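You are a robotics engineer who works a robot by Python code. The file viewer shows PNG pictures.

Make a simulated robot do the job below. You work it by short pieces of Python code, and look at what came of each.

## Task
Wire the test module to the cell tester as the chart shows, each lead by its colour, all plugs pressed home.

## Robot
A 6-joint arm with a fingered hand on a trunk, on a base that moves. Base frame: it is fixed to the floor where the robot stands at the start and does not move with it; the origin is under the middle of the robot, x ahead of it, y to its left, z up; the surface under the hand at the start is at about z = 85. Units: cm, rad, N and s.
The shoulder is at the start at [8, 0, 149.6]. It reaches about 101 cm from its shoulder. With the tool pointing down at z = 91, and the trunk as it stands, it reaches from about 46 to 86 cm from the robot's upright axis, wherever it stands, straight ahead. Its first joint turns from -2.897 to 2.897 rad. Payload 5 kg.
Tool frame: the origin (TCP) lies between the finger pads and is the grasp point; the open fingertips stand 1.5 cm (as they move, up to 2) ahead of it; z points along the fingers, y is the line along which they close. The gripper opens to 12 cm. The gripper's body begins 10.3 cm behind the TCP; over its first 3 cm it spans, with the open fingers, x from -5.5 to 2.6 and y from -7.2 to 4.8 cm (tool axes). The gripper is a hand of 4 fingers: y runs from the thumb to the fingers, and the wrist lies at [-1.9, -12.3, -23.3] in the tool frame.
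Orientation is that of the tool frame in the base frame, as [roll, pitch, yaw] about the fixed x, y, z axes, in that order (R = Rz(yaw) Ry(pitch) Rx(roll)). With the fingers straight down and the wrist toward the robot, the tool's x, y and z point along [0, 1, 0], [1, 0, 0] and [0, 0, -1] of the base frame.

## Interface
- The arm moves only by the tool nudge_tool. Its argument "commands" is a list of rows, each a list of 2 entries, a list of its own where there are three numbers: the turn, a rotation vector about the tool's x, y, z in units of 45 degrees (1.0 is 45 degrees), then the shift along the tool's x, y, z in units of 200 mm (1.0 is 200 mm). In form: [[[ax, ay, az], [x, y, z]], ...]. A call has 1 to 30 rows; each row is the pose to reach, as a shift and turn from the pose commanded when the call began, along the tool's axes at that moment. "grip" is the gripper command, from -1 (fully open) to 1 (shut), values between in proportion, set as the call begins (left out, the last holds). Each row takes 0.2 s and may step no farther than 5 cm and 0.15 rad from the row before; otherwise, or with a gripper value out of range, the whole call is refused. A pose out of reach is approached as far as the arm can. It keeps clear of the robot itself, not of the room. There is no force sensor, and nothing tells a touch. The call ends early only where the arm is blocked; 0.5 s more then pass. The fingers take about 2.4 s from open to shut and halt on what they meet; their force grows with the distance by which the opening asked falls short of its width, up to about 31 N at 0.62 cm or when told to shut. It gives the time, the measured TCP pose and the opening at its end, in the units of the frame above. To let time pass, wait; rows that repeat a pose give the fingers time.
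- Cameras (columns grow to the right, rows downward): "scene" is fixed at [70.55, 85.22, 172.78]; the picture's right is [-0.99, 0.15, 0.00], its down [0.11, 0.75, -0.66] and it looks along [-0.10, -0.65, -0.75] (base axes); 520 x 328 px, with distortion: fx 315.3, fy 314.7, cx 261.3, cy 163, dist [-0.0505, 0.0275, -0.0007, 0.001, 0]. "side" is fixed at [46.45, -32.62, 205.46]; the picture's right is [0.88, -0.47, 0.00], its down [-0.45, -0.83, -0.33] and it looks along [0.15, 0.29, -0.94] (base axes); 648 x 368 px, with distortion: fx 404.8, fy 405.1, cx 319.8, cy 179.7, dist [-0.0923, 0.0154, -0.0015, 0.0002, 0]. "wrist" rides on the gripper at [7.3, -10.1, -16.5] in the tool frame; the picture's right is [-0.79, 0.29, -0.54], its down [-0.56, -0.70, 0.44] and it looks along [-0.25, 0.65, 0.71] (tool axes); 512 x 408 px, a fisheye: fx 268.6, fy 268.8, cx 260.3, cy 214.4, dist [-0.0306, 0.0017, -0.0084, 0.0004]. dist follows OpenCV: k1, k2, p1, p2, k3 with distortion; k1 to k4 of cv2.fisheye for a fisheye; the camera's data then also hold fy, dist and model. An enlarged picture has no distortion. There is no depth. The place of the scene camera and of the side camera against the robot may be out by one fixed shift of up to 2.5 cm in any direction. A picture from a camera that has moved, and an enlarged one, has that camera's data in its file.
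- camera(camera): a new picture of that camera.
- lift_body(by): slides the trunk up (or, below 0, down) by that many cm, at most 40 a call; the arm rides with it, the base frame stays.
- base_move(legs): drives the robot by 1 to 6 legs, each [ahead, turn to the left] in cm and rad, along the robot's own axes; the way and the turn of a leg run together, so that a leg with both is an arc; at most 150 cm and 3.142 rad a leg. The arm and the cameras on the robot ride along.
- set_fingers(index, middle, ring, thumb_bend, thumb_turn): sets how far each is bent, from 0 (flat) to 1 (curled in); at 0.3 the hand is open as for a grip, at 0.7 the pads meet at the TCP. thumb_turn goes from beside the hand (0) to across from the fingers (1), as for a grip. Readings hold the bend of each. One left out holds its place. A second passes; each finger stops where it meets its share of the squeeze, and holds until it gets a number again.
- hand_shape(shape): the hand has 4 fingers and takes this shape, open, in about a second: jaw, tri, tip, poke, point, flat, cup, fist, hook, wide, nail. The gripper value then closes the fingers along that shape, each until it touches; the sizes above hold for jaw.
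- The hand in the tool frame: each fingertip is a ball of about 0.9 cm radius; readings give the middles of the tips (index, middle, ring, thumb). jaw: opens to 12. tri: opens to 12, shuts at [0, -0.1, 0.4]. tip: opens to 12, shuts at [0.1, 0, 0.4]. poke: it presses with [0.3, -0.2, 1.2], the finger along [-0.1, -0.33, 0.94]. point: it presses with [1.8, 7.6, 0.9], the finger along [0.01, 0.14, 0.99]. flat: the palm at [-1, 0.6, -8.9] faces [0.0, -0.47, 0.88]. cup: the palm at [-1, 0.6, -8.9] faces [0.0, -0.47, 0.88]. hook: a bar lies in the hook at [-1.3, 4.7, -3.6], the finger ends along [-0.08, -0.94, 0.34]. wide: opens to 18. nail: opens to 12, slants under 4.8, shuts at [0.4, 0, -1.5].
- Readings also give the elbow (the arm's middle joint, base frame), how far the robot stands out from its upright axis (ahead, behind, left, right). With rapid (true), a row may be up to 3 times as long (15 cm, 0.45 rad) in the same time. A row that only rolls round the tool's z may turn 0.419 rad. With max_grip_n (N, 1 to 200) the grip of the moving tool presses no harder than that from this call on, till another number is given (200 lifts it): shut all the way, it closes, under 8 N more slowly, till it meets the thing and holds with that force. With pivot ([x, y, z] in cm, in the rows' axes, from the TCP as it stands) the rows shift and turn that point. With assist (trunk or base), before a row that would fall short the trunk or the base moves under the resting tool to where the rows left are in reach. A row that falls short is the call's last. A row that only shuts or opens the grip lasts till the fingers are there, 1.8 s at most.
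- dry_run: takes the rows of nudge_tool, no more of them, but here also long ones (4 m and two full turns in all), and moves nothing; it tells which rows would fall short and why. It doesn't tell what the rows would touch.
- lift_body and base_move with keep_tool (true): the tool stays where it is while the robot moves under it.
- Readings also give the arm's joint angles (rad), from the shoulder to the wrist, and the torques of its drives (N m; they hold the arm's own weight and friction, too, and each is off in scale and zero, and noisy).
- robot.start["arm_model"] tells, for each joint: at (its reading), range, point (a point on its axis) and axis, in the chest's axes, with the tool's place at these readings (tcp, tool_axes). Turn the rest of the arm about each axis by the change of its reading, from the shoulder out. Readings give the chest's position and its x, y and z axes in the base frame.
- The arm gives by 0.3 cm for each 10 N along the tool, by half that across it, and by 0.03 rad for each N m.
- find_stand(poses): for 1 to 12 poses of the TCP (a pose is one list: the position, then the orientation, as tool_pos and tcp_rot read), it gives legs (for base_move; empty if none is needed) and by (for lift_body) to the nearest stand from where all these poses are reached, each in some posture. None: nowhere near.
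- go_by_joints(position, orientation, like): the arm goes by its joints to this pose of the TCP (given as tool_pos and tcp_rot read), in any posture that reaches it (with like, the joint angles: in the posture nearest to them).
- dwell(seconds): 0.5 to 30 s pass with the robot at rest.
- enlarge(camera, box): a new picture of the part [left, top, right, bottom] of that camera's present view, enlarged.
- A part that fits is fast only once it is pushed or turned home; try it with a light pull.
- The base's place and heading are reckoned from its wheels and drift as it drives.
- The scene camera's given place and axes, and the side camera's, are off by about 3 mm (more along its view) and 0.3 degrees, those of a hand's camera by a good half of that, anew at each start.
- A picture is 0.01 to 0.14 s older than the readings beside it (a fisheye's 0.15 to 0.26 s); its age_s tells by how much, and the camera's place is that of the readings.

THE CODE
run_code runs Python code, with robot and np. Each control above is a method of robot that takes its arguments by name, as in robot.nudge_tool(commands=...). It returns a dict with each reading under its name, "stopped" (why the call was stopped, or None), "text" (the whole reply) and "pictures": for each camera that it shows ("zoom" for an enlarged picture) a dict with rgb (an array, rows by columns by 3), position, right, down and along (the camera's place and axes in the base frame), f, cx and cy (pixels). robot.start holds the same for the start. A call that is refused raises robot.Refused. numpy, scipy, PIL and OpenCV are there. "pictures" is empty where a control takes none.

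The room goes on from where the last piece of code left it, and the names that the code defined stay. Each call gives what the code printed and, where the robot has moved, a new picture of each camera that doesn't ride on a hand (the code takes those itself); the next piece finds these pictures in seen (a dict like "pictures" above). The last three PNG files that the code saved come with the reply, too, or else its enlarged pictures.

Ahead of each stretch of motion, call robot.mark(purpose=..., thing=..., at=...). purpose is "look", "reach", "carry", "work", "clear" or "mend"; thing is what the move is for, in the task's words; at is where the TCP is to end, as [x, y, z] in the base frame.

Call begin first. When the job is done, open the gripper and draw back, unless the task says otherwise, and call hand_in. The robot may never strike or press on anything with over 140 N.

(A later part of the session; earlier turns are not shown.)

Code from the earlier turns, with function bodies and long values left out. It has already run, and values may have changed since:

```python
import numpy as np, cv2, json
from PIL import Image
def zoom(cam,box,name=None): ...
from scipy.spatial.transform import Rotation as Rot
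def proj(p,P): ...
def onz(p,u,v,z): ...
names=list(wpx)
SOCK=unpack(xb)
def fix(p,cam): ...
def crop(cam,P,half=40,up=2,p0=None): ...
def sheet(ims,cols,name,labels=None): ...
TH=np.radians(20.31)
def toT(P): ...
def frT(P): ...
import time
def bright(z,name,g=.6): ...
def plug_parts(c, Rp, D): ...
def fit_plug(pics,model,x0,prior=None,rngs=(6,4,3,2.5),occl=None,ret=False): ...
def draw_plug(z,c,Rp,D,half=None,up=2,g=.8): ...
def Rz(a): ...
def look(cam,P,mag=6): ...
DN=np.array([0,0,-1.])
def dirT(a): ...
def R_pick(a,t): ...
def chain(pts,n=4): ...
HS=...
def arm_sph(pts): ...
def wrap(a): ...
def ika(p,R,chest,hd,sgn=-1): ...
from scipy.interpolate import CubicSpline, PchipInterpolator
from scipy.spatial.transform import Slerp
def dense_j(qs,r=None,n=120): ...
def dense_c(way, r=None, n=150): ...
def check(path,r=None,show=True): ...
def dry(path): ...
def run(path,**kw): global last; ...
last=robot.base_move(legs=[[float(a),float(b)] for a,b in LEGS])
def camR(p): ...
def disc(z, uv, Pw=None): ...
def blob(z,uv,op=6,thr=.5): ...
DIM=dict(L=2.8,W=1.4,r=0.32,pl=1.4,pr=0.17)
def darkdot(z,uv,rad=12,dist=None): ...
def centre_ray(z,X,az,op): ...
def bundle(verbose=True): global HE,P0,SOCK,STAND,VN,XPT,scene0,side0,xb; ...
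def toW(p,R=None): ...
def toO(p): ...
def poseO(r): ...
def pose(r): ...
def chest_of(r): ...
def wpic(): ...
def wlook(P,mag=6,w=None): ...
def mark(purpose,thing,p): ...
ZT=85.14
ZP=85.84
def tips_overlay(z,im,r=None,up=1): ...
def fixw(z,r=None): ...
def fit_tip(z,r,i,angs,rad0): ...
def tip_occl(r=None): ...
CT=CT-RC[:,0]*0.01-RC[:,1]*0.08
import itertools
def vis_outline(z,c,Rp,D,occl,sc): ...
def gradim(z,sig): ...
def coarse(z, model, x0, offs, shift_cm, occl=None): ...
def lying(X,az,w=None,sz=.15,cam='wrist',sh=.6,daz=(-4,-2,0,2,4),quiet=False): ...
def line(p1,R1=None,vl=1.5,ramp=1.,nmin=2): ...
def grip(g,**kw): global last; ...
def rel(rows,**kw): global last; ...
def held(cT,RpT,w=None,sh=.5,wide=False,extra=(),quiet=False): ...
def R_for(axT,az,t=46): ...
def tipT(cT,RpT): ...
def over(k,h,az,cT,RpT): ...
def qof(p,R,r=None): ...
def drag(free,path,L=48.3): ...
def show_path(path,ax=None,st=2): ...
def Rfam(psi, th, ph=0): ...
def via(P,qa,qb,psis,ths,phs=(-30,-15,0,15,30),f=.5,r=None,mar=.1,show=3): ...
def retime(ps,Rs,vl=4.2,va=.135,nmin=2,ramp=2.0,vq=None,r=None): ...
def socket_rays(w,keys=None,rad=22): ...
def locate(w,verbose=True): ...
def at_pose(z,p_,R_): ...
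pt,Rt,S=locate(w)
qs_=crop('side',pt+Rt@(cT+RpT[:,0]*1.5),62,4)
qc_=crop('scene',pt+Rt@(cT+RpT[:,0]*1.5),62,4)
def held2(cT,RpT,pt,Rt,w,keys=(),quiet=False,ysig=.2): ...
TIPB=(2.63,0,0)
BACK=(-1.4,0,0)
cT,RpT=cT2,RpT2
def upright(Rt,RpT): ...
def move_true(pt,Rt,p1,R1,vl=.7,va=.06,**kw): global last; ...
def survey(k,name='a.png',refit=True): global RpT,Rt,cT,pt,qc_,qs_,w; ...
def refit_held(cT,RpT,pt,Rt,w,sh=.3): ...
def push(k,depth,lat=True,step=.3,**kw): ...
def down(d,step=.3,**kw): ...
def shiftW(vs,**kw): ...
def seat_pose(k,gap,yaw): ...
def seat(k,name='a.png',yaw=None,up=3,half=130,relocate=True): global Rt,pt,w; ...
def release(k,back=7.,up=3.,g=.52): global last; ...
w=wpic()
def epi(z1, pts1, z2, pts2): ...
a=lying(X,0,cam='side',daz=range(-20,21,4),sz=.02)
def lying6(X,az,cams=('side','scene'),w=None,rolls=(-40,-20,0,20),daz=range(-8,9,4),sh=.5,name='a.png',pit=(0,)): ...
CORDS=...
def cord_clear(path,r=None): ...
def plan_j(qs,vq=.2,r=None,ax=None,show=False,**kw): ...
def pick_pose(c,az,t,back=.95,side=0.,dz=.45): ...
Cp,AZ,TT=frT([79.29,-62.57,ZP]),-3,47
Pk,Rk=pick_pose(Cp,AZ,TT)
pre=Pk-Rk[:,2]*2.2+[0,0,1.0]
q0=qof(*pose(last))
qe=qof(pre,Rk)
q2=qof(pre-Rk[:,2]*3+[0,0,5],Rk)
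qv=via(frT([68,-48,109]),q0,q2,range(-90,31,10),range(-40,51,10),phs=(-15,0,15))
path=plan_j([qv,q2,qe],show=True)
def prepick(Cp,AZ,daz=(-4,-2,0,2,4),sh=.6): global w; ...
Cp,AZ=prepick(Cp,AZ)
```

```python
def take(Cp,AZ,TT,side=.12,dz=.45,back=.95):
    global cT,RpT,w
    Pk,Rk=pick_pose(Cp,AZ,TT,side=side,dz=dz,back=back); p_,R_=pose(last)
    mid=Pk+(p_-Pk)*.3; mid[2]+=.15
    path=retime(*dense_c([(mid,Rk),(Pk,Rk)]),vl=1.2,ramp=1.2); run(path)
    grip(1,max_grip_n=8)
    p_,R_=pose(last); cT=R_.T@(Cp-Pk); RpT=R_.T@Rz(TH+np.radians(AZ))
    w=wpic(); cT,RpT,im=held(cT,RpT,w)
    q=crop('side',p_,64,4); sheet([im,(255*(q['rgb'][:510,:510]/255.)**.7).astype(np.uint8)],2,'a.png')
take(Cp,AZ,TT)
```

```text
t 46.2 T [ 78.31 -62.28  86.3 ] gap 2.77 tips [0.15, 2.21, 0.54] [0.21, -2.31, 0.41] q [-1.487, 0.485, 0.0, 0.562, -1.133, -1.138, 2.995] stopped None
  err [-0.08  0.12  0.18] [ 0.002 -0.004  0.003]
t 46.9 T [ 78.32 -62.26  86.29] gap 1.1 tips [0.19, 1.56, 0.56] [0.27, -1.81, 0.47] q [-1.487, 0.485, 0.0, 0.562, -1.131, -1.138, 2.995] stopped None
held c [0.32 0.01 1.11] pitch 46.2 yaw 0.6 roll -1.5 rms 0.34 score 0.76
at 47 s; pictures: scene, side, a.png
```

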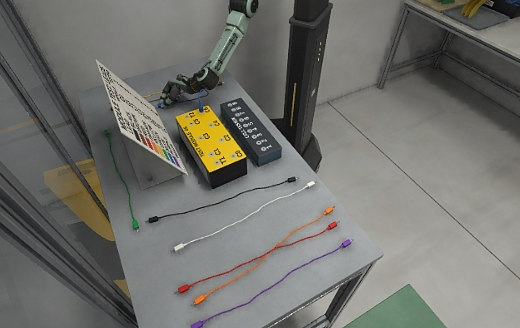

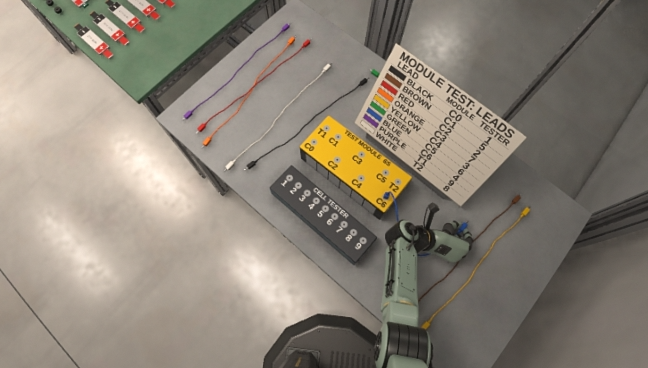

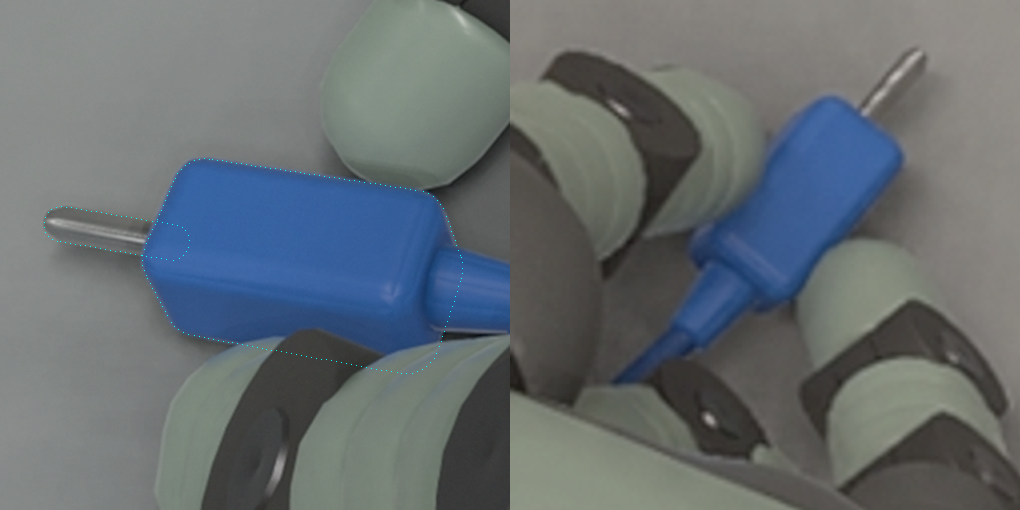

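```python
cT=cT+(CT-cT)/np.linalg.norm(CT-cT)*.2
CORDS={'C6':frT(np.array(chain([(68.05,-38.85,95.5),(68.05,-38.85,100)],3)))}
pe,Re=over('4',1.5,140,cT,RpT); p_,R_=pose(last); q0=qof(p_,R_); qe=qof(pe,Re); q2=qof(pe+frT([0,-2,4.5]),Re); q1=qof(p_+frT([-1.5,0,4]),R_)
print(q1.round(2),qe.round(2),ika(pe,Re,*chest_of(last))[1])
qv=via(frT([63,-49,104]),q1,q2,range(-90,61,10),range(-40,51,10),phs=(-15,0,15))
path=plan_j([q1,qv,q2,qe],show=True,ax=RpT[:,0])
```

```text
[-1.5   0.34  0.    0.94 -1.05 -1.25  2.79] [-2.19  0.42  0.    1.1  -0.91 -1.17  0.3 ] 0.6461868330110698
  via 9.7 psi -50 th 0 ph -15 m 0.15 [-1.82  0.31  0.    1.53 -0.95 -1.86  1.44]
  via 9.7 psi -40 th 0 ph -15 m 0.26 [-1.81  0.24  0.    1.64 -0.93 -1.74  1.31]
  via 9.7 psi -50 th 10 ph -15 m 0.23 [-1.83  0.23  0.    1.63 -0.95 -1.77  1.57]
rows 28 joint margin 0.02 at 0 max dq 0.19 {'table': 1.0, 'mod': 5.9, 'tes': 4.7, 'chart': 4.8, 'arm': 6.2} q end [-2.19  0.42  0.    1.1  -0.91 -1.17  0.3 ]
   [ 78.2 -62.4  86.6] [ 1.   -0.05  0.02] z [ 0.74 -0.03 -0.68]
   [ 77.1 -61.   94. ] [ 1.   -0.03 -0.01] z [ 0.71 -0.04 -0.7 ]
   [ 72.  -55.8 102. ] [ 0.95  0.1  -0.28] z [ 0.51 -0.09 -0.85]
   [ 65.8 -51.3 104.1] [ 0.79  0.23 -0.56] z [ 0.28 -0.15 -0.95]
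   [ 61.8 -47.6 103.7] [ 0.57  0.33 -0.76] z [ 0.12 -0.24 -0.96]
   [ 59.6 -43.3 103. ] [ 0.32  0.36 -0.88] z [ 0.08 -0.35 -0.94]
   [ 58.  -38.8 102.6] [ 0.12  0.29 -0.95] z [ 0.14 -0.45 -0.88]
   [ 56.5 -33.7 102.2] [ 0.    0.16 -0.99] z [ 0.28 -0.51 -0.81]
   [ 54.9 -27.3 101.3] [-0.01  0.01 -1.  ] z [ 0.49 -0.48 -0.73]
   [ 54.6 -23.6  96.2] [-0. -0. -1.] z [ 0.53 -0.45 -0.72]
   [ 54.6 -23.6  96.2] [-0. -0. -1.] z [ 0.53 -0.45 -0.72]
at 47 s; pictures: none, as the robot has not moved
```

```python
mark('carry','blue lead to tester socket 4',pe)
run(path,grip=1,max_grip_n=16)
def first_look(k):
    global w,pt,Rt,cT,RpT,qs_,qc_
    w=wpic(); cT,RpT,im=held(cT,RpT,w,wide=True); pt,Rt,S=locate(w)
    tip=pt+Rt@tipT(cT,RpT); print('tip - socket (T)',toT(tip-SOCK[k]).round(2),'axis',toT(Rt@RpT[:,0]).round(3))
    qs_=crop('side',pt+Rt@cT,50,5); qc_=crop('scene',tip+[0,0,.5],50,5); ims=[im[:500,:500]]
    for q in (qs_,qc_):
        m=draw_plug(q,pt+Rt@cT,Rt@RpT,DIM,up=1,g=.65); ims.append(m)
    print('model: side back',proj(qs_,pt+Rt@(cT+RpT@np.array(BACK)))[0].round(0)+[500,0],'scene tip ball',proj(qc_,pt+Rt@(cT+RpT@np.array(TIPB)))[0].round(0)+[1000,0])
    sheet(ims,3,'a.png'); zoom('side',[270,130,430,270],'b.png')
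first_look('4')
```

```text
t 52.4 T [ 55.89 -30.47 101.87] gap 0.57 tips [0.15, 1.29, 0.54] [0.0, -1.5, 0.34] q [-2.122, 0.347, 0.0, 1.41, -0.86, -1.419, 0.278] stopped None
  err [ 1.33 -6.92  5.65] [ 0.051  0.052 -0.24 ]
held c [ 0.15 -0.02  1.53] pitch 57.6 yaw 0.3 roll -11.8 rms 0.76 score 0.93
locate dT [ 0.15 -0.02 -0.04] [-0.     0.002 -0.007] {'T1': 0.01, 'C0': 0.002, 'C2': 0.005, 'C3': 0.004, 'C4': 0.009, '1': 0.003, '2': 0.005, '3': 0.005, '4': 0.004, '5': 0.002, '6': 0.002, '7': 0.001, '8': 0.0, '9': 0.001}
tip - socket (T) [ 2.01 -7.6   6.79] axis [ 0.089 -0.095 -0.992]
model: side back [742. 212.] scene tip ball [1258.  277.]
at 52 s; pictures: scene, side, a.png, b.png
```

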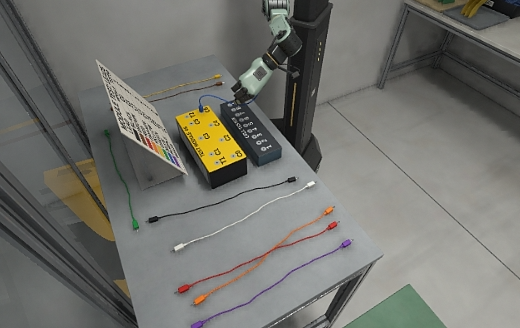

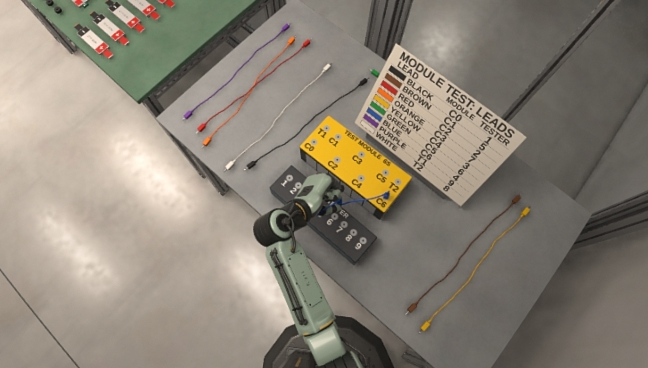

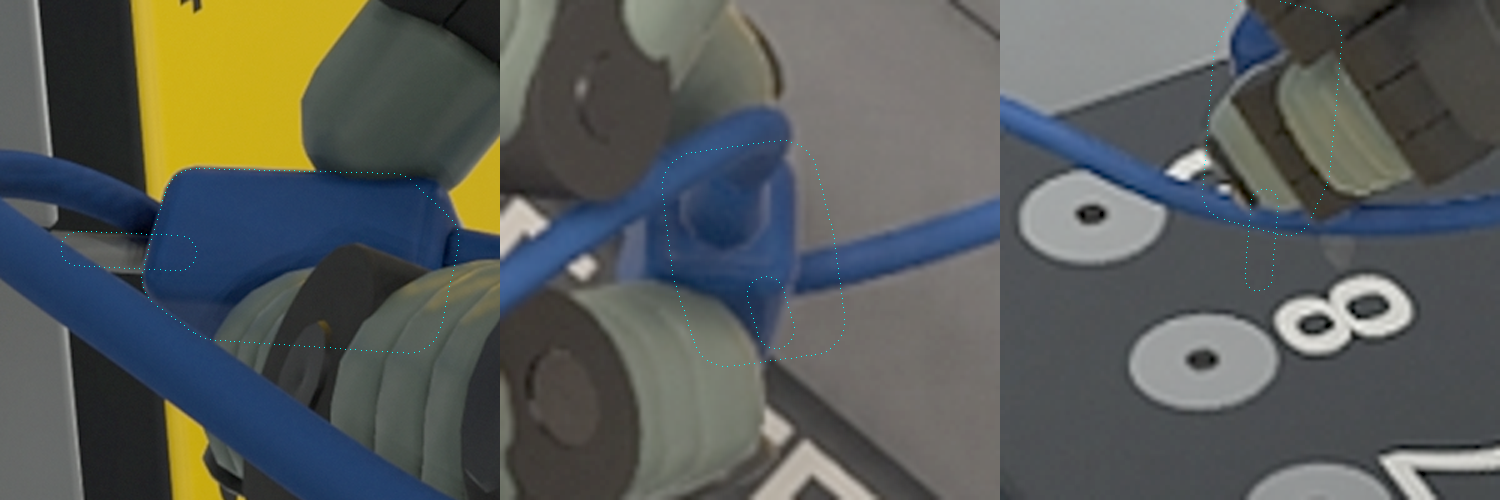

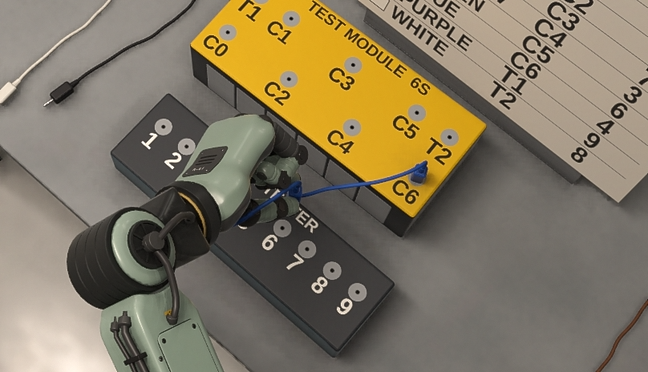

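```python
print(last['text'])
Image.fromarray(cv2.resize(w['rgb'],None,fx=1.6,fy=1.6)).save('a.png')
z=zoom('scene',[190,45,310,135]); Image.fromarray(cv2.resize((255*(z['rgb']/255.)**.7).astype(np.uint8),None,fx=1.8,fy=1.8,interpolation=cv2.INTER_CUBIC)).save('b.png')
z=zoom('side',[280,175,400,243]); bright(z,'c.png',.7)
```

```text
t: 52.4
tool_pos: [61.56, -10.25, 101.87]
tcp_rot: [3.125, 0.695, 2.539]
finger_gap: 0.57
shape: tip
bend: [0.65, 1.0, 1.0, 0.67, 1.0]
fingertips: [[0.15, 1.29, 0.54], [-1.06, -0.26, -7.03], [-3.39, -0.45, -7.84], [0.0, -1.5, 0.34]]
joint angles: [-2.122, 0.347, 0.0, 1.41, -0.86, -1.419, 0.278]
joint torques: [0.49, 19.04, -0.55, 10.63, -1.16, 0.72, 0.25]
elbow: [40.91, -47.11, 118.27]
out of reach, approached as far as the arm can: row 24 (row 24: the arm would meet the robot's body; short by 0.8 cm and 0.052 rad)
joints allow a turn about the tool's z of: [0.0, -2.094]
trunk travel left (down, up): [-83.2, 0.8]
robot x, y, heading: [33.65, -60.05, -0.61]
stands out: [29.6, 29.6, 61.8, 33.8]
chest position: [33.64, -60.02, 155.28]
chest axes: [[0.8169, -0.5768, 0.0], [0.5768, 0.8169, -0.0002], [0.0001, 0.0001, 1.0]]
at 52 s; pictures: a.png, b.png, c.png
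```

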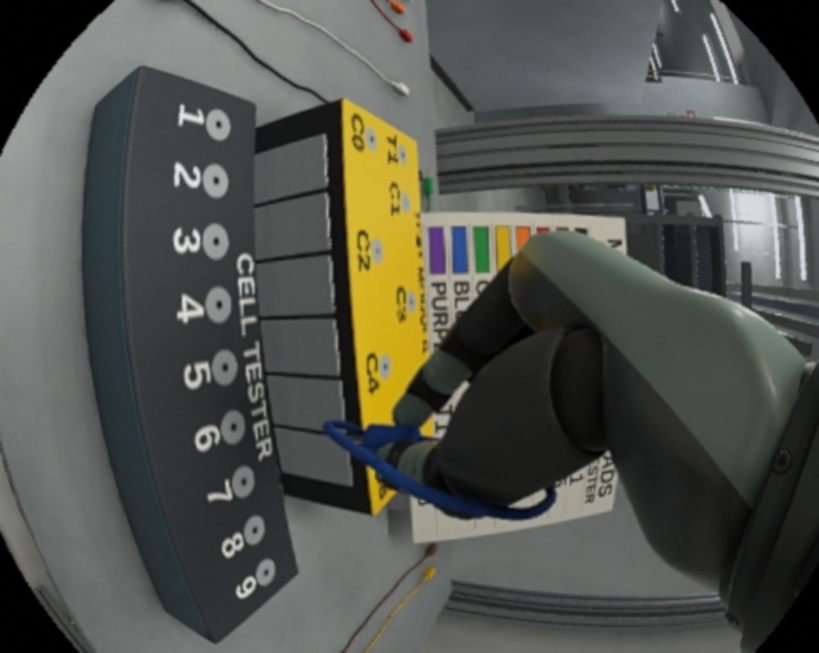

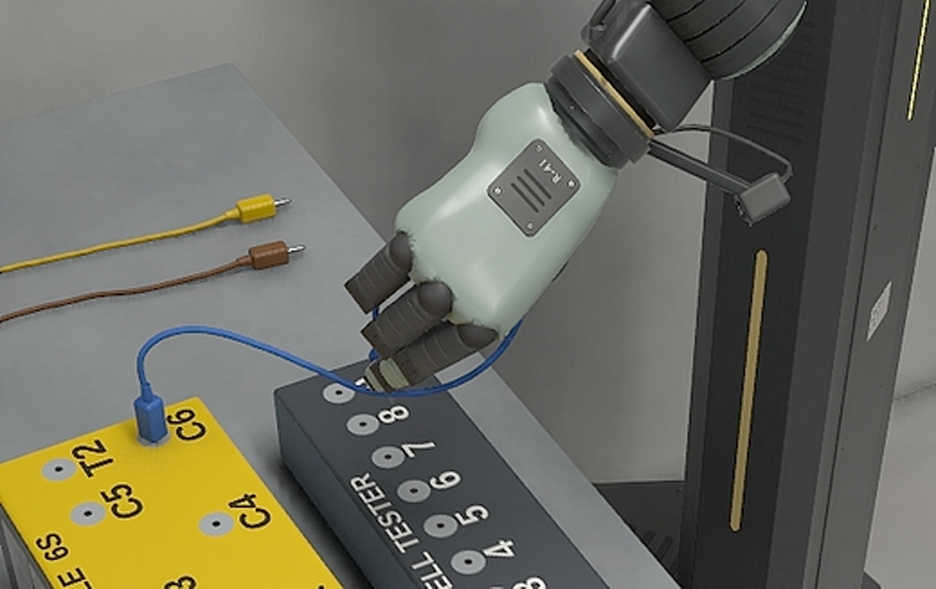

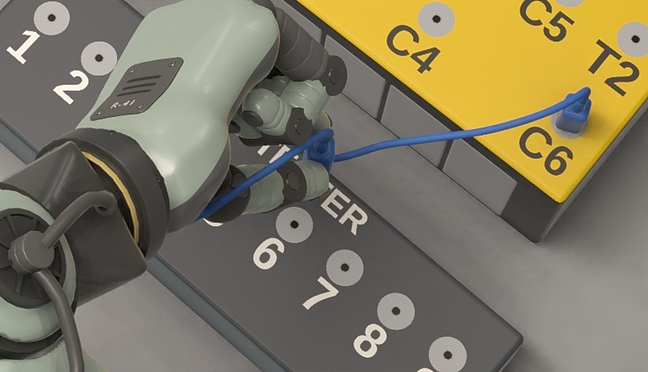

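```python
from scipy.optimize import minimize
class Rod:
    # quasi-static elastic cord in the table frame; ends given as (point at the strain relief, tangent into the cord, material 'top' vector)
    def __init__(s,X,Lg=7.5,gj=.75,L=43.6):
        s.X=np.array(X,float); s.n=len(X)-1; s.l=L/s.n; s.w=1/Lg**3; s.gj=gj/L; s.th=0.
    def copy(s):
        import copy; return copy.deepcopy(s)
    def twist(s,T,A,B):
        m=A[2].copy()
        for a,b in zip(T[:-1],T[1:]): m=m-(m@b)/(1+a@b)*(a+b)
        t=np.arctan2(np.cross(m,B[2])@T[-1],m@B[2]); return s.th+wrap(t-s.th)
    def step(s,A,B,obs=None,it=120,fr=.004,freeB=False):
        X0=s.X.copy(); X0[0]=A[0]; X0[-1]=B[0]; l=s.l
        def con(X):
            E=0; G=np.zeros_like(X); touch=np.zeros(len(X),bool)
            for lo,hi in (((41.3,-91,60),(110.5,37,ZT)),((63.3,-41.4,60),(77.6,-9.3,94.8)),((48.5,-44.6,60),(58.3,-10.6,91))):
                lo=np.array(lo)-.17; hi=np.array(hi)+.17; D=np.c_[X-lo,hi-X]; j=D.argmin(1); d=D.min(1); i=np.where(d>0)[0]
                E+=.5*.5*(d[i]**2).sum(); G[i,j[i]%3]+=.5*d[i]*np.where(j[i]<3,1,-1); touch|=d>-.05
            if obs is not None:
                V=X[:,None]-obs[None,:,:3]; r=np.linalg.norm(V,axis=2); d=np.clip(obs[None,:,3]+.3-r,0,None); d[:1]=0; d[-1:]=0
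                E+=.5*.3*(d**2).sum(); G-=.3*((d/r)[...,None]*V).sum(1)
            return E,G,touch
        mu=np.where(con(X0)[2],fr,2e-5)[:,None]*np.array([1,1,0.005])
        def f(v):
            X=X0.copy(); X[1:-1]=v.reshape(-1,3); e=np.diff(X,axis=0); ln=np.linalg.norm(e,axis=1); t=e/ln[:,None]
            T=np.vstack([A[1],t,-B[1]]); c=(T[:-1]*T[1:]).sum(1); k=np.full(len(c),1/l); k[[0,-1]]*=2
            E=(k*2*(1-c)/(1+c)).sum(); dc=-k*4/(1+c)**2
            gT=dc[:-1,None]*T[:-2]+dc[1:,None]*T[2:]; ge=(gT-(gT*t).sum(1)[:,None]*t)/ln[:,None]
            E+=.5*2*((ln-l)**2).sum(); ge+=2*(ln-l)[:,None]*t
            th=s.twist(T,A,B); kb=2*np.cross(T[:-1],T[1:])/(1+c)[:,None]
            E+=.5*s.gj*th**2; ge+=s.gj*th*(kb[:-1]+kb[1:])/(2*ln[:,None])
            G=np.zeros_like(X); G[1:]+=ge; G[:-1]-=ge
            E+=s.w*l*X[:,2].sum(); G[:,2]+=s.w*l
            Ec,Gc,_=con(X); D=X-X0; s._th=th
            return E+Ec+.5*(mu*D*D).sum(),(G+Gc+mu*D)[1:-1].ravel()
        s.f=f; r=minimize(f,X0[1:-1].ravel(),jac=True,method='L-BFGS-B',options=dict(maxiter=it,ftol=1e-12,gtol=1e-6))
        f(r.x); s.th=s._th; s.X=X0.copy(); s.X[1:-1]=r.x.reshape(-1,3); return s.X
def resample(P,n):
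    P=np.array(P,float); d=np.r_[0,np.cumsum(np.linalg.norm(np.diff(P,axis=0),axis=1))]; return CubicSpline(d,P)(np.linspace(0,d[-1],n+1)),d[-1]
def u_(a): return np.array([np.cos(np.radians(a)),np.sin(np.radians(a)),0])
UP=-DN
def end_sock(k,h): return (toT(SOCK[k])+[0,0,3.9],UP,u_(h))
def end_lying(c,az): return (np.r_[c[:2],ZP]-u_(az)*2.5,-u_(az),UP)
def end_held(p,R,cT,RpT):
    ax=toT(R@RpT[:,0]); top=toT(R@np.array([1.,0,-1])); top-=ax*(top@ax); return (toT(p+R@cT)-ax*2.5,-ax,top/np.linalg.norm(top))
obsP=[(68.05,-38.85,98.7),(67.8,-39.8,101),(66.3,-42.1,101.8),(64.3,-45.1,101),(62.4,-47.7,99),(61.1,-49.6,96.8),(61,-52.8,92.6),(62,-56.1,89.5),(65.5,-59.2,87.1),(71.2,-61.3,85.5),(76.8,-62.4,85.84)]
X0,L_=resample(obsP,28); print('length',L_)
A=end_sock('C6',118); B=end_lying([79.29,-62.57],-3)
rod=Rod(X0); rod.step(A,B,it=1); v=rod.X[1:-1].ravel(); g=rod.f(v)[1]; dv=np.random.randn(len(v))*1e-6; print('grad check',(rod.f(v+dv)[0]-rod.f(v-dv)[0])/2/(g@dv),'twist',np.degrees(rod.th))
t0=time.time()
for Lg in (6,8,10,13):
    rod=Rod(X0,Lg,L=L_)
    for i in range(4): rod.step(A,B,it=200)
    print(Lg,np.linalg.norm(rod.X-X0,axis=1).mean().round(2),np.degrees(rod.th).round(),rod.X[[3,6,10,14,18,22]].round(1).tolist())
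print(X0[[3,6,10,14,18,22]].round(1).tolist(),time.time()-t0)
```

```text
length 43.201654355399874
grad check 0.999999996727111 twist -121.39558998976774
6 3.13 -97.0 [[66.1, -41.8, 100.5], [64.2, -44.3, 97.2], [62.7, -46.3, 91.4], [62.1, -50.1, 86.7], [63.7, -55.7, 85.3], [68.0, -60.1, 85.3]]
8 1.52 -108.0 [[66.6, -41.5, 101.7], [64.4, -45.1, 100.0], [62.5, -48.2, 95.1], [61.9, -51.4, 89.8], [63.6, -55.9, 86.1], [68.0, -60.0, 85.3]]
10 1.02 -113.0 [[67.0, -41.1, 102.3], [65.1, -45.2, 102.2], [63.1, -49.5, 98.4], [62.3, -52.9, 93.3], [63.8, -56.6, 88.6], [68.0, -60.1, 86.0]]
13 3.49 -113.0 [[67.5, -40.7, 102.8], [66.3, -44.7, 104.3], [64.7, -50.3, 102.3], [64.0, -54.5, 97.9], [65.0, -57.9, 92.9], [68.4, -60.5, 88.5]]
[[66.7, -41.5, 101.7], [64.2, -45.3, 100.9], [61.3, -49.3, 97.2], [61.0, -53.0, 92.4], [63.0, -57.3, 88.5], [67.9, -60.3, 86.2]] 2.7163686752319336
at 52 s; pictures: none, as the robot has not moved
```

```python
def hand_obs(p,R): return np.c_[toT(HS[:,:3]@R.T+p),HS[:,3]][[i for i in range(len(HS)) if HS[i,2]<-1]]
def plug_obs(ks): return np.array([np.r_[toT(SOCK[k])+[0,0,h],r] for k in ks for h,r in ((.7,.75),(2,.75),(3.3,.4))]).reshape(-1,4)
def densify(path,n=2):
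    o=[]
    for (p,R),(q,S_) in zip(path[:-1],path[1:]):
        sl=Slerp([0,1],Rot.from_matrix([R,S_]))
        for t in np.arange(n)/n: o.append((p*(1-t)+q*t,sl(t).as_matrix()))
    return o+[path[-1]]
def follow(rod,A,path,cT,RpT,ks=(),n=2):
    for p,R in densify(path,n): rod.step(A,end_held(p,R,cT,RpT),np.vstack([hand_obs(p,R),plug_obs(ks)]),it=80)
    return rod
def draw_rods(rods,pics,name,cols=((255,0,0),(0,255,0),(255,0,255),(0,255,255),(255,128,0))):
    ims=[]
    for z in pics:
        im=(255*(z['rgb']/255.)**.75).astype(np.uint8)
        for X,c in zip(rods,cols): cv2.polylines(im,[np.rint(proj(z,frT(X))).astype(np.int32)],False,c,1,cv2.LINE_AA)
        ims.append(cv2.copyMakeBorder(im,0,max(0,372-im.shape[0]),0,max(0,648-im.shape[1]),0)[:372,:648])
    sheet(ims,2,name)
cT=np.array([.25,-.15,1.05]); RpT=Rot.from_euler('y',-50,degrees=True).as_matrix()@np.diag([1,-1,-1.])
pth=path[:24]+[pose(last)]; RB={}
for off in (0,90):
    rod=Rod(X0,9.3,L=43.2); B=end_lying([79.29,-62.57],-3)
    rod.step(A,B); 
    # a rolled plug is the same as a turned socket end
    Aoff=min((end_sock('C6',118+s_*off) for s_ in (1,-1)),key=lambda a:abs(rod.twist(np.vstack([a[1],np.diff(rod.X,axis=0)/np.linalg.norm(np.diff(rod.X,axis=0),axis=1)[:,None],-B[1]]),a,B)))
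    for i in range(3): rod.step(Aoff,B)
    print('start twist',np.degrees(rod.th)); follow(rod,Aoff,pth,cT,RpT); print('end twist',np.degrees(rod.th)); RB[off]=(rod,Aoff)
pics=[fix(zoom('side',[280,165,410,243]),'side'),fix(zoom('scene',[190,70,280,130]),'scene')]
draw_rods([RB[0][0].X,RB[90][0].X],pics,'a.png')
```

```text
start twist -110.09099845751946
end twist 117.2623055126318
start twist -30.980724374642644
end twist 115.43154019000426
at 52 s; pictures: a.png
```

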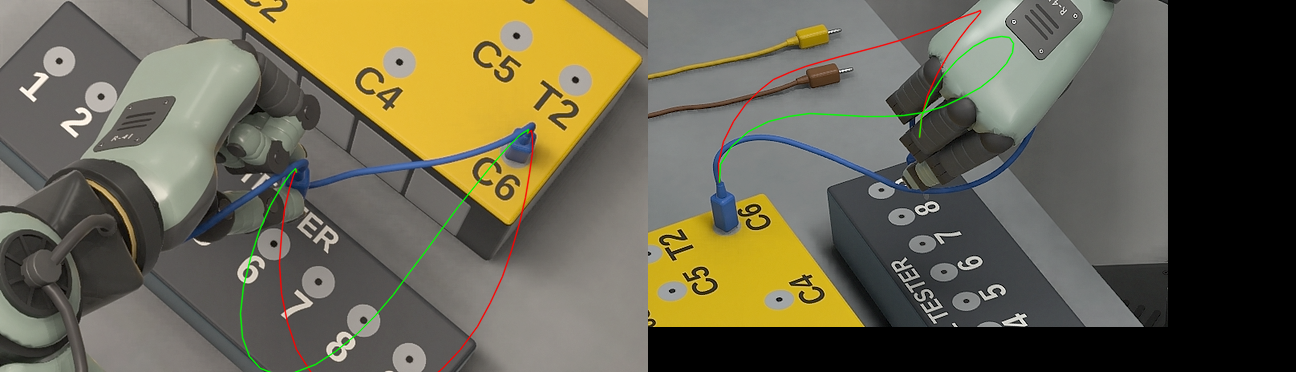

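```python
out=[];labs=[]
for gj,h0 in ((2,118),(2,28),(2,-62),(.75,-62),(5,118),(5,28),(2,208),(.75,208)):
    rod=Rod(X0,9.3,gj=gj,L=43.2); B=end_lying([79.29,-62.57],-3); Aa=end_sock('C6',h0)
    for i in range(3): rod.step(Aa,B)
    t0_=np.degrees(rod.th); follow(rod,Aa,pth,cT,RpT,n=1); 
    for i in range(3): rod.step(Aa,end_held(*pth[-1],cT,RpT),hand_obs(*pth[-1]))
    print(gj,h0,round(t0_),round(np.degrees(rod.th))); out.append(rod.X)
draw_rods(out[:4],pics,'a.png'); draw_rods(out[4:],pics,'b.png')
```

```text
2 118 -76 42
2 28 -26 26
2 -62 44 31
0.75 -62 50 73
5 118 -28 15
5 28 -18 9
2 208 113 73
0.75 208 132 108
at 52 s; pictures: a.png, b.png
```

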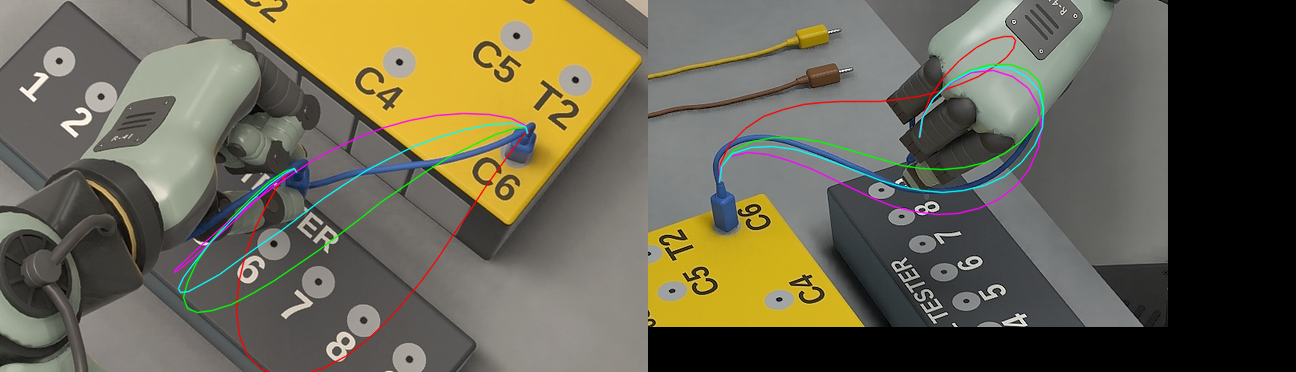

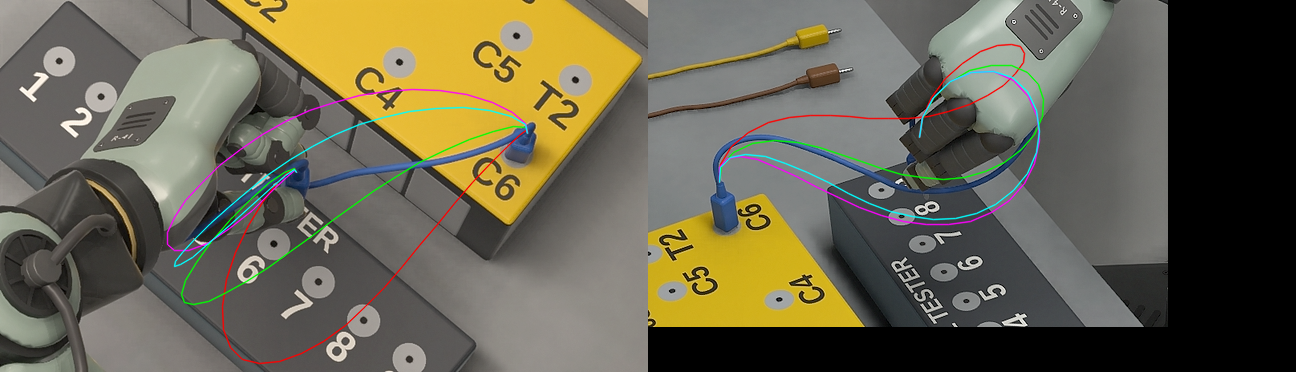

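```python
zsc=fix(zoom('scene',[190,45,310,135]),'scene'); zsd=fix(zoom('side',[280,175,400,243]),'side'); wq=at_pose(w,pt,Rt)
TR=[(zsc,np.array([(145,385),(142,360),(165,335),(200,330),(260,345),(320,372),(380,392),(430,392),(480,370),(510,340),(520,322)])/1.8,17/1.),(zsd,np.array([(585,92),(520,120),(440,138),(380,147),(338,157),(200,217),(260,175),(325,133)]),19.),(wq,np.array([(362,432),(330,427),(360,455),(400,480),(450,502),(500,512),(535,512),(552,497)])/1.6,20.)]
def misfit(X):
    D=resample(X,200)[0]; return np.mean([np.linalg.norm(proj(z,frT(D))[None]-u[:,None],axis=2).min(1).mean()/(z['f']/np.linalg.norm(z['position']-frT(X.mean(0)))) for z,u,_ in TR])
def held_obs(p,R,cT,RpT):
    c=toT(p+R@cT); ax=toT(R@RpT[:,0]); return np.array([np.r_[c+ax*d,r] for d,r in ((-.7,.7),(0,.7),(.7,.7),(1.6,.25),(2.1,.25),(2.6,.25))])
def tips_obs(p,R): return np.c_[toT(HS[:,:3]@R.T+p),HS[:,3]][[i for i in range(len(HS)) if HS[i,2]>=-1]]
def all_obs(p,R,cT,RpT,ks=()): return np.vstack([hand_obs(p,R),tips_obs(p,R),held_obs(p,R,cT,RpT),plug_obs(ks)])
Xr=resample(out[2],44)[0]; cands=[]
for gj in (.75,2,5,20):
    for h0 in (73,28,-17,-62):
        rod=Rod(Xr,9.3,gj=gj,L=43.2); rod.th=np.radians(31+(h0+62)*-1*.0); Aa=end_sock('C6',h0); Bq=end_held(pt,Rt,cT,RpT)
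        for i in range(6): rod.step(Aa,Bq,all_obs(pt,Rt,cT,RpT),it=200)
        cands.append((misfit(rod.X),gj,h0,np.degrees(rod.th).round(),rod,Aa)); print(np.round(cands[-1][:4],2),end=' ')
cands.sort(key=lambda c:c[0]); draw_rods([c[4].X for c in cands[:3]],pics,'a.png')
```

```text
[ 2.31  0.75 73.   68.  ] [ 1.63  0.75 28.   63.  ] [  0.82   0.75 -17.    56.  ] [  0.81   0.75 -62.    60.  ] [ 1.77  2.   73.   26.  ] [ 0.99  2.   28.   23.  ] [  0.74   2.   -17.    22.  ] [  1.2   2.  -62.   30. ] [ 1.49  5.   73.   10.  ] [ 0.8  5.  28.   9. ] [  0.86   5.   -17.     9.  ] [  1.37   5.   -62.    15.  ] [ 1.37 20.   73.    2.  ] [ 0.74 20.   28.    2.  ] [  0.94  20.   -17.     2.  ] [  1.47  20.   -62.     5.  ]
at 52 s; pictures: a.png
```

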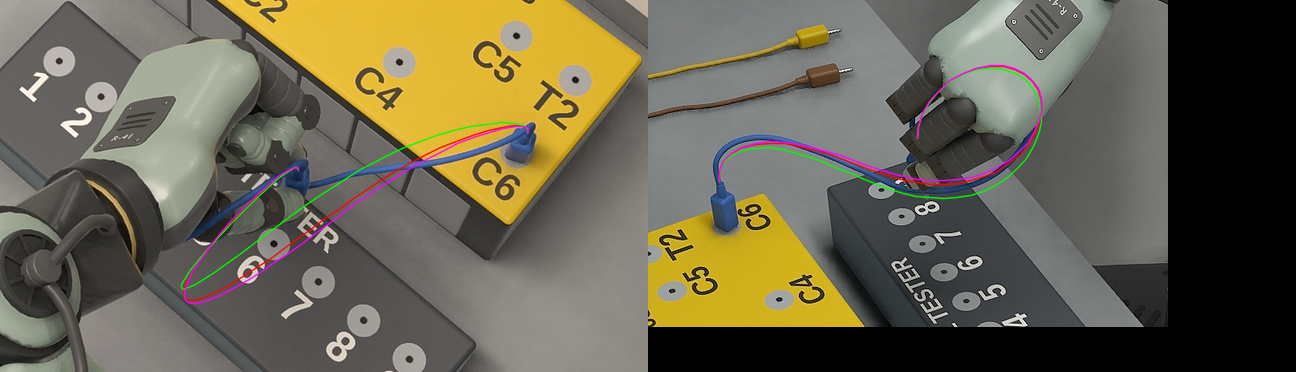

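```python
# plug pose in the hand from wrist outline and the side camera's view of its back
cT,RpT,im=held(np.array([.25,-.1,1.05]),RpT,w,wide=True)
cT,RpT,im=held2(cT,RpT,pt,Rt,w,[(qs_,(228,208),BACK,.03),(qc_,(341,255),TIPB,.03)])
sheet([im]+[draw_plug(q,pt+Rt@cT,Rt@RpT,DIM,up=1,g=.65)[:495,:495] for q in (qs_,qc_)],3,'b.png')
pin=toT(pt+Rt@(cT+RpT[:,0]*1.8)); print('pin',pin,'axis',toT(Rt@RpT[:,0]))
hk=[]
for gj,h0 in ((2,28),(5,28),(20,28),(.75,28),(2,73),(20,73),(20,118),(2,118)):
    X=cands[0][4].X.copy(); i=np.linalg.norm(X[:30]-pin,axis=1).argmin(); X+=(pin+u_(55)*.7-X[i])*np.exp(-.5*((np.arange(len(X))-i)/6.)**2)[:,None]
    rod=Rod(X,9.3,gj=gj,L=43.2); rod.th=np.radians(22-(h0+17)); Aa=end_sock('C6',h0); Bq=end_held(pt,Rt,cT,RpT)
    for it in (5,10,20,50,100,200,200,200): rod.step(Aa,Bq,all_obs(pt,Rt,cT,RpT),it=it)
    hk.append((misfit(rod.X),gj,h0,np.degrees(rod.th).round(),rod,Aa)); print(np.round(hk[-1][:4],2),np.linalg.norm(rod.X-pin,axis=1).min().round(1),end=' ')
hk.sort(key=lambda c:c[0]); draw_rods([c[4].X for c in hk[:3]],pics,'a.png')
```

```text
held c [ 0.19 -0.01  1.64] pitch 63.8 yaw 4.5 roll -8.9 rms 0.85 score 0.94
held2 c [ 0.23 -0.26  1.04] pitch 46.7 yaw -6.3 roll -11.4 rms 0.81 key err [0.021, 0.055]
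pin [ 55.912 -31.046  99.09 ] axis [-0.116 -0.007 -0.993]
[ 0.99  2.   28.   22.  ] 3.2 [ 0.8  5.  28.   9. ] 2.5 [ 0.73 20.   28.    2.  ] 2.1 [ 1.39  0.75 28.   50.  ] 4.3 [ 1.77  2.   73.   26.  ] 4.3 [ 1.38 20.   73.    2.  ] 4.3 [  2.08  20.   118.     3.  ] 4.3 [  2.34   2.   118.    25.  ] 4.3
at 52 s; pictures: b.png, a.png
```

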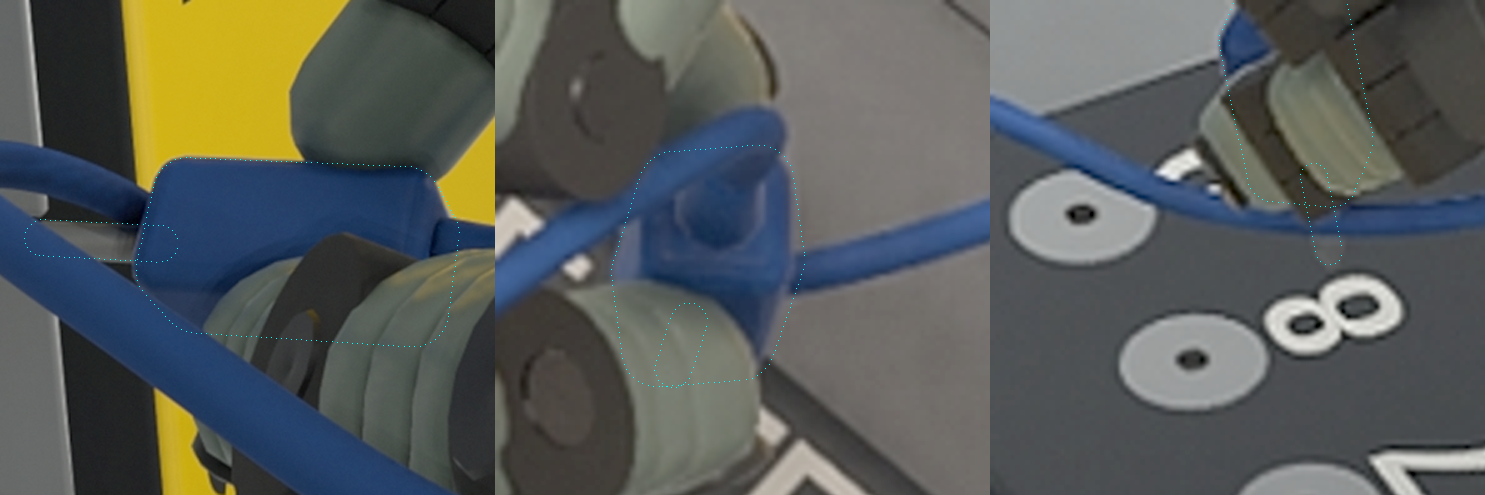

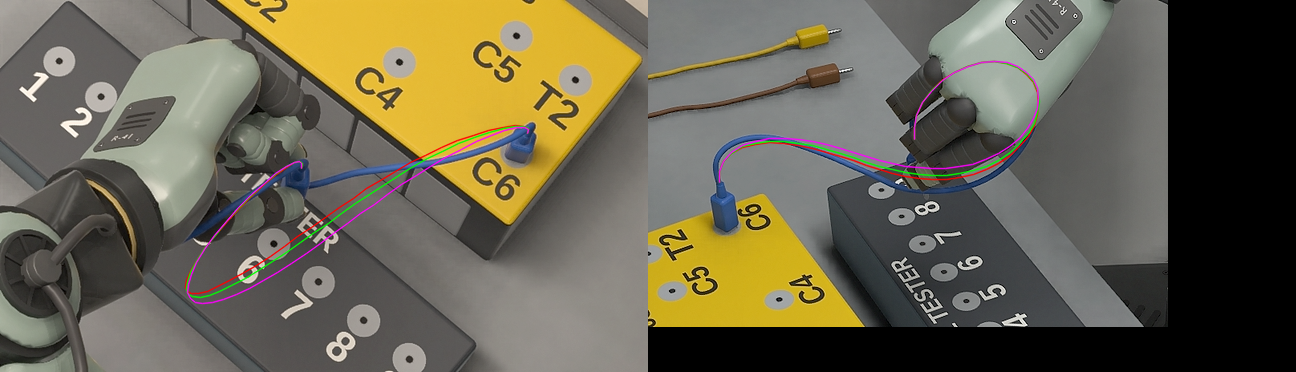

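```python
def topview(rods,name,labels=None,s=11,extra=None):
    W_,H_=int(62*s),int(48*s); im=np.full((H_,W_,3),235,np.uint8); f=lambda P:(int((4-P[1])*s),int((86-P[0])*s))
    cv2.rectangle(im,f((63.3,-41.4)),f((77.6,-9.3)),(240,210,80),-1); cv2.rectangle(im,f((48.5,-44.6)),f((58.3,-10.6)),(170,170,180),-1); cv2.line(im,f((41.3,4)),f((41.3,-60)),(0,0,0),1)
    for k in names:
        P=toT(SOCK[k]); cv2.circle(im,f(P),int(.9*s),(120,120,120),1); cv2.putText(im,k,(f(P)[0]-8,f(P)[1]+22),0,.4,(0,0,0),1)
    cols=((255,0,0),(0,150,0),(200,0,200),(0,0,255),(255,128,0),(0,170,170),(120,70,20),(0,0,0),(120,120,120))
    for j,(X,c) in enumerate(zip(rods,cols)):
        cv2.polylines(im,[np.array([f(P) for P in X],np.int32)],False,c,2,cv2.LINE_AA)
        for P in X[len(X)//8:-2:max(1,len(X)//6)]: cv2.putText(im,'%d'%round(P[2]),f(P),0,.35,c,1)
        if labels: cv2.putText(im,str(labels[j]),(4,14+14*j),0,.45,c,1)
    if name: Image.fromarray(im).save(name)
    return im
base=[c for c in hk if c[1]==5][0]; A5=base[5]; Xs=[];Ys=[];labs=[]
for az in (70,95,120,150):
    rod=base[4].copy(); rod.X=resample(rod.X,30)[0]; rod.n=30; rod.l=43.2/30
    pe,Re=over('4',-1.4,az,cT,RpT); pth=retime(*dense_c([(pe+[0,0,7],Re),(pe,Re)]),vl=1.5,va=.1)
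    for p,R in pth: rod.step(A5,end_held(p,R,cT,RpT),all_obs(p,R,cT,RpT),it=150)
    Xs.append(rod.X.copy())
    for i in range(8): rod.step(A5,end_held(pe,Re,cT,RpT),held_obs(pe,Re,cT,RpT),it=200)
    Ys.append(rod.X.copy()); labs.append(az)
sheet([topview(Xs,None,labs),topview(Ys,None,labs)],2,'a.png')
```

```text
at 52 s; pictures: a.png
```

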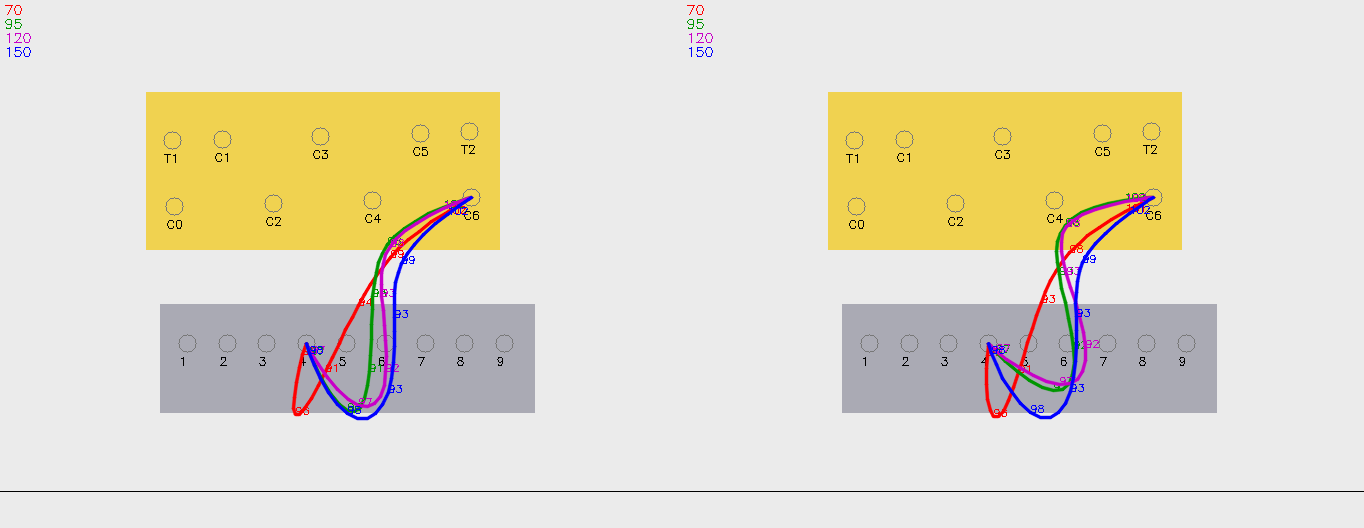

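```python
import scipy.linalg as sla
BOXES=[(np.array(a)-.17,np.array(b)+.17) for a,b in (((41.3,-91,60),(110.5,37,ZT)),((63.3,-41.4,60),(77.6,-9.3,94.8)),((48.5,-44.6,60),(58.3,-10.6,91)))]
def rod_step(s,A,B,obs=None,it=25,fr=.003,outer=2,visc=1e-4):
    X0=s.X.copy(); n=s.n; l=s.l; X=X0.copy(); u=np.linspace(0,1,n+1)[:,None]
    X+=(A[0]-X[0])*(1-u)**6+(B[0]-X[-1])*u**6
    def con(X):
        E=0; G=np.zeros_like(X); touch=np.zeros(len(X),bool); H=np.zeros((len(X),3,3))
        for lo,hi in BOXES:
            D=np.c_[X-lo,hi-X]; j=D.argmin(1); d=D.min(1); i=np.where(d>0)[0]
            E+=.5*.2*(d[i]**2).sum(); G[i,j[i]%3]+=.2*d[i]*np.where(j[i]<3,1,-1); touch|=d>-.03; H[i,j[i]%3,j[i]%3]+=.2
        if obs is not None and len(obs):
            V=X[:,None]-obs[None,:,:3]; r=np.sqrt((V*V).sum(2)); d=np.clip(obs[None,:,3]+.3-r,0,None); d[:1]=0; d[-1:]=0
            E+=.5*.2*(d**2).sum(); G-=.2*((d/r)[...,None]*V).sum(1)
        return E,G,touch,H
    mu=np.where(con(X0)[2][:,None],np.array([fr,fr,visc]),visc)
    def f(X):
        e=np.diff(X,axis=0); ln=np.sqrt((e*e).sum(1)); t=e/ln[:,None]
        T=np.vstack([A[1],t,-B[1]]); c=(T[:-1]*T[1:]).sum(1); k=np.full(len(c),1/l); k[[0,-1]]*=2
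        E=(k*2*(1-c)/(1+c)).sum(); dc=-k*4/(1+c)**2
        gT=dc[:-1,None]*T[:-2]+dc[1:,None]*T[2:]; ge=(gT-(gT*t).sum(1)[:,None]*t)/ln[:,None]
        E+=.5*.6*((ln-l)**2).sum(); ge+=.6*(ln-l)[:,None]*t
        th=s.twist(T,A,B); kb=2*np.cross(T[:-1],T[1:])/(1+c)[:,None]; gt=(kb[:-1]+kb[1:])/(2*ln[:,None])
        E+=.5*s.gj*th**2; ge+=s.gj*th*gt
        G=np.zeros_like(X); G[1:]+=ge; G[:-1]-=ge; E+=s.w*l*X[:,2].sum(); G[:,2]+=s.w*l
        Ec,Gc,_,Hc=con(X); D=X-X0; s._a=(th,t,gt,Hc)
        return E+Ec+.5*(mu*D*D).sum(),(G+Gc+mu*D)[1:-1].ravel()
    D1=np.diff(np.eye(n+1),axis=0); D2=np.vstack([D1[:1],np.diff(D1,axis=0),D1[-1:]]); Kb=np.kron(D2.T@D2/l**3,np.eye(3)); D3=np.kron(D1,np.eye(3))
    for _ in range(outer):
        f(X); th,t,gt,Hc=s._a; s.th=th; J=(t[:,:,None]*D3.reshape(n,3,-1)).sum(1); g=gt.ravel()@D3
        H=(Kb+.6*J.T@J+s.gj*np.outer(g,g)+sla.block_diag(*Hc)+np.diag(mu.ravel()+2e-4))[3:-3,3:-3]
        P=sla.solve_triangular(np.linalg.cholesky(H),np.eye(len(H)),lower=True).T*.15; Xb=X.copy()
        def ff(v):
            Y=Xb.copy(); Y[1:-1]+=(P@v).reshape(-1,3); E,G=f(Y); return E,P.T@G
        r=minimize(ff,np.zeros(len(H)),jac=True,method='L-BFGS-B',options=dict(maxiter=it,ftol=1e-9,gtol=1e-6)); X[1:-1]+=(P@r.x).reshape(-1,3)
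    s.E=f(X)[0]; s.th=s._a[0]; s.X=X; return X
Rod.step=rod_step
PAIR=dict(black=('C0','1'),brown=('C1','5'),red=('C2','2'),orange=('C3','7'),yellow=('C4','3'),green=('C5','6'),blue=('C6','4'),purple=('T1','9'),white=('T2','8'))
def arch(col,tw,lean=0.,gj=5,n=24,steps=14):
    m,t=PAIR[col]; a,b=toT(SOCK[m])+[0,0,3.9],toT(SOCK[t])+[0,0,3.9]; d=b-a; beta=np.degrees(np.arctan2(d[1],d[0])); nrm=u_(beta+90)
    for H in np.arange(20,2,-.25):
        X,L_=resample([a,a+[0,0,2],a+d*.1+UP*H*.7+nrm*lean*.5,a+d*.5+UP*H+nrm*lean,a+d*.9+UP*H*.7+nrm*lean*.5,b+[0,0,2],b],n)
        if L_<43.2: break
    rod=Rod(X,9.3,gj=gj,L=43.2)
    for v in np.linspace(0,tw,1+abs(tw)//15).tolist()+[tw]*steps: rod.step(end_sock(m,beta+90),end_sock(t,beta+90+v),visc=3e-5)
    return rod
t0=time.time(); ims=[]
for col in ('white','orange'):
    rods=[arch(col,tw,ln) for tw,ln in ((0,1),(0,-1),(45,0),(-45,0),(90,0),(-90,0))]; ims.append(topview([r.X for r in rods],None,['0+','0-',45,-45,90,-90]))
sheet(ims,2,'a.png'); print(time.time()-t0)
```

```text
4.301287651062012
at 52 s; pictures: a.png
```

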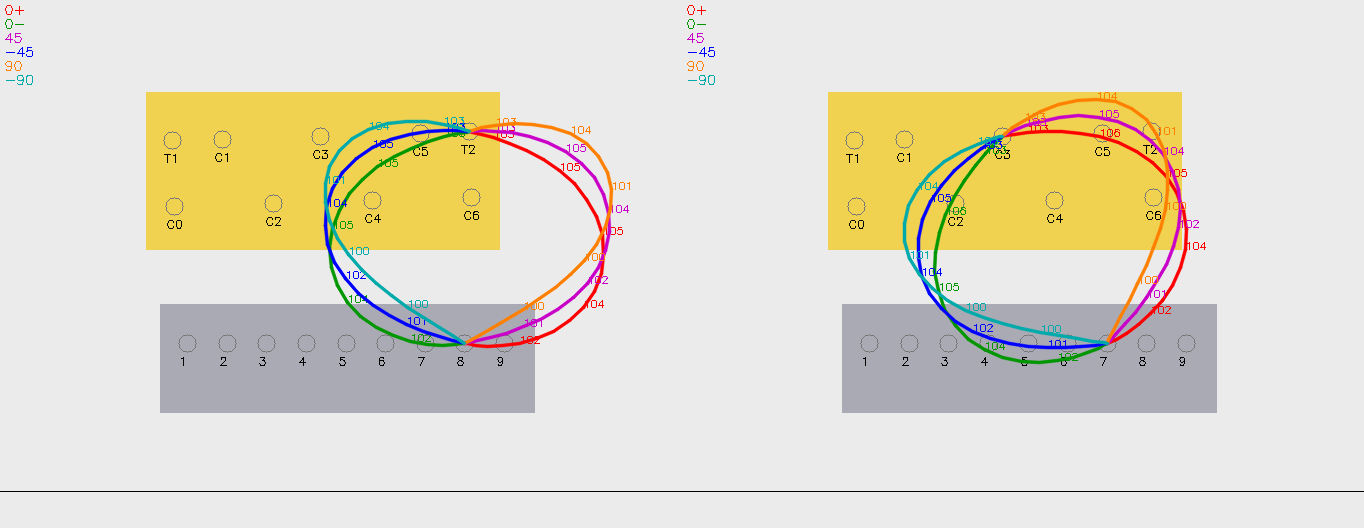

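```python
def rod_from(X,n,gj=5,th=0.):
    r=Rod(resample(X,n)[0],9.3,gj=gj,L=43.2); r.th=th; return r
def settle(rod,A,B,obs=None,n=8):
    for i in range(n): rod.step(A,B,obs,visc=3e-5)
    return rod
Bq=end_held(pt,Rt,cT,RpT); rb={}
for h0 in (28,-17,-62):
    rod=settle(rod_from(base[4].X,36),end_sock('C6',h0),Bq,all_obs(pt,Rt,cT,RpT)); rb[h0]=rod; print(h0,misfit(rod.X).round(2),np.degrees(rod.th).round(),np.linalg.norm(rod.X-pin,axis=1).min().round(1))
draw_rods([r.X for r in rb.values()],pics,'b.png')
Xs=[];Ys=[];labs=[]; A5=end_sock('C6',28)
for az in (70,100,130,160,190,220):
    rod=rb[28].copy()
    pe,Re=over('4',-1.4,az,cT,RpT); pth=retime(*dense_c([(pe+[0,0,7],Re),(pe,Re)]),vl=1.,va=.08)
    for p,R in pth: rod.step(A5,end_held(p,R,cT,RpT),all_obs(p,R,cT,RpT),outer=1)
    Xs.append(rod.X.copy())
    settle(rod,A5,end_held(pe,Re,cT,RpT),held_obs(pe,Re,cT,RpT))
    Ys.append(rod.X.copy()); labs.append(az)
sheet([topview(Xs,None,labs),topview(Ys,None,labs)],2,'a.png')
```

```text
28 0.81 10.0 2.5
-17 0.67 11.0 0.7
-62 1.3 16.0 2.4
at 52 s; pictures: b.png, a.png
```

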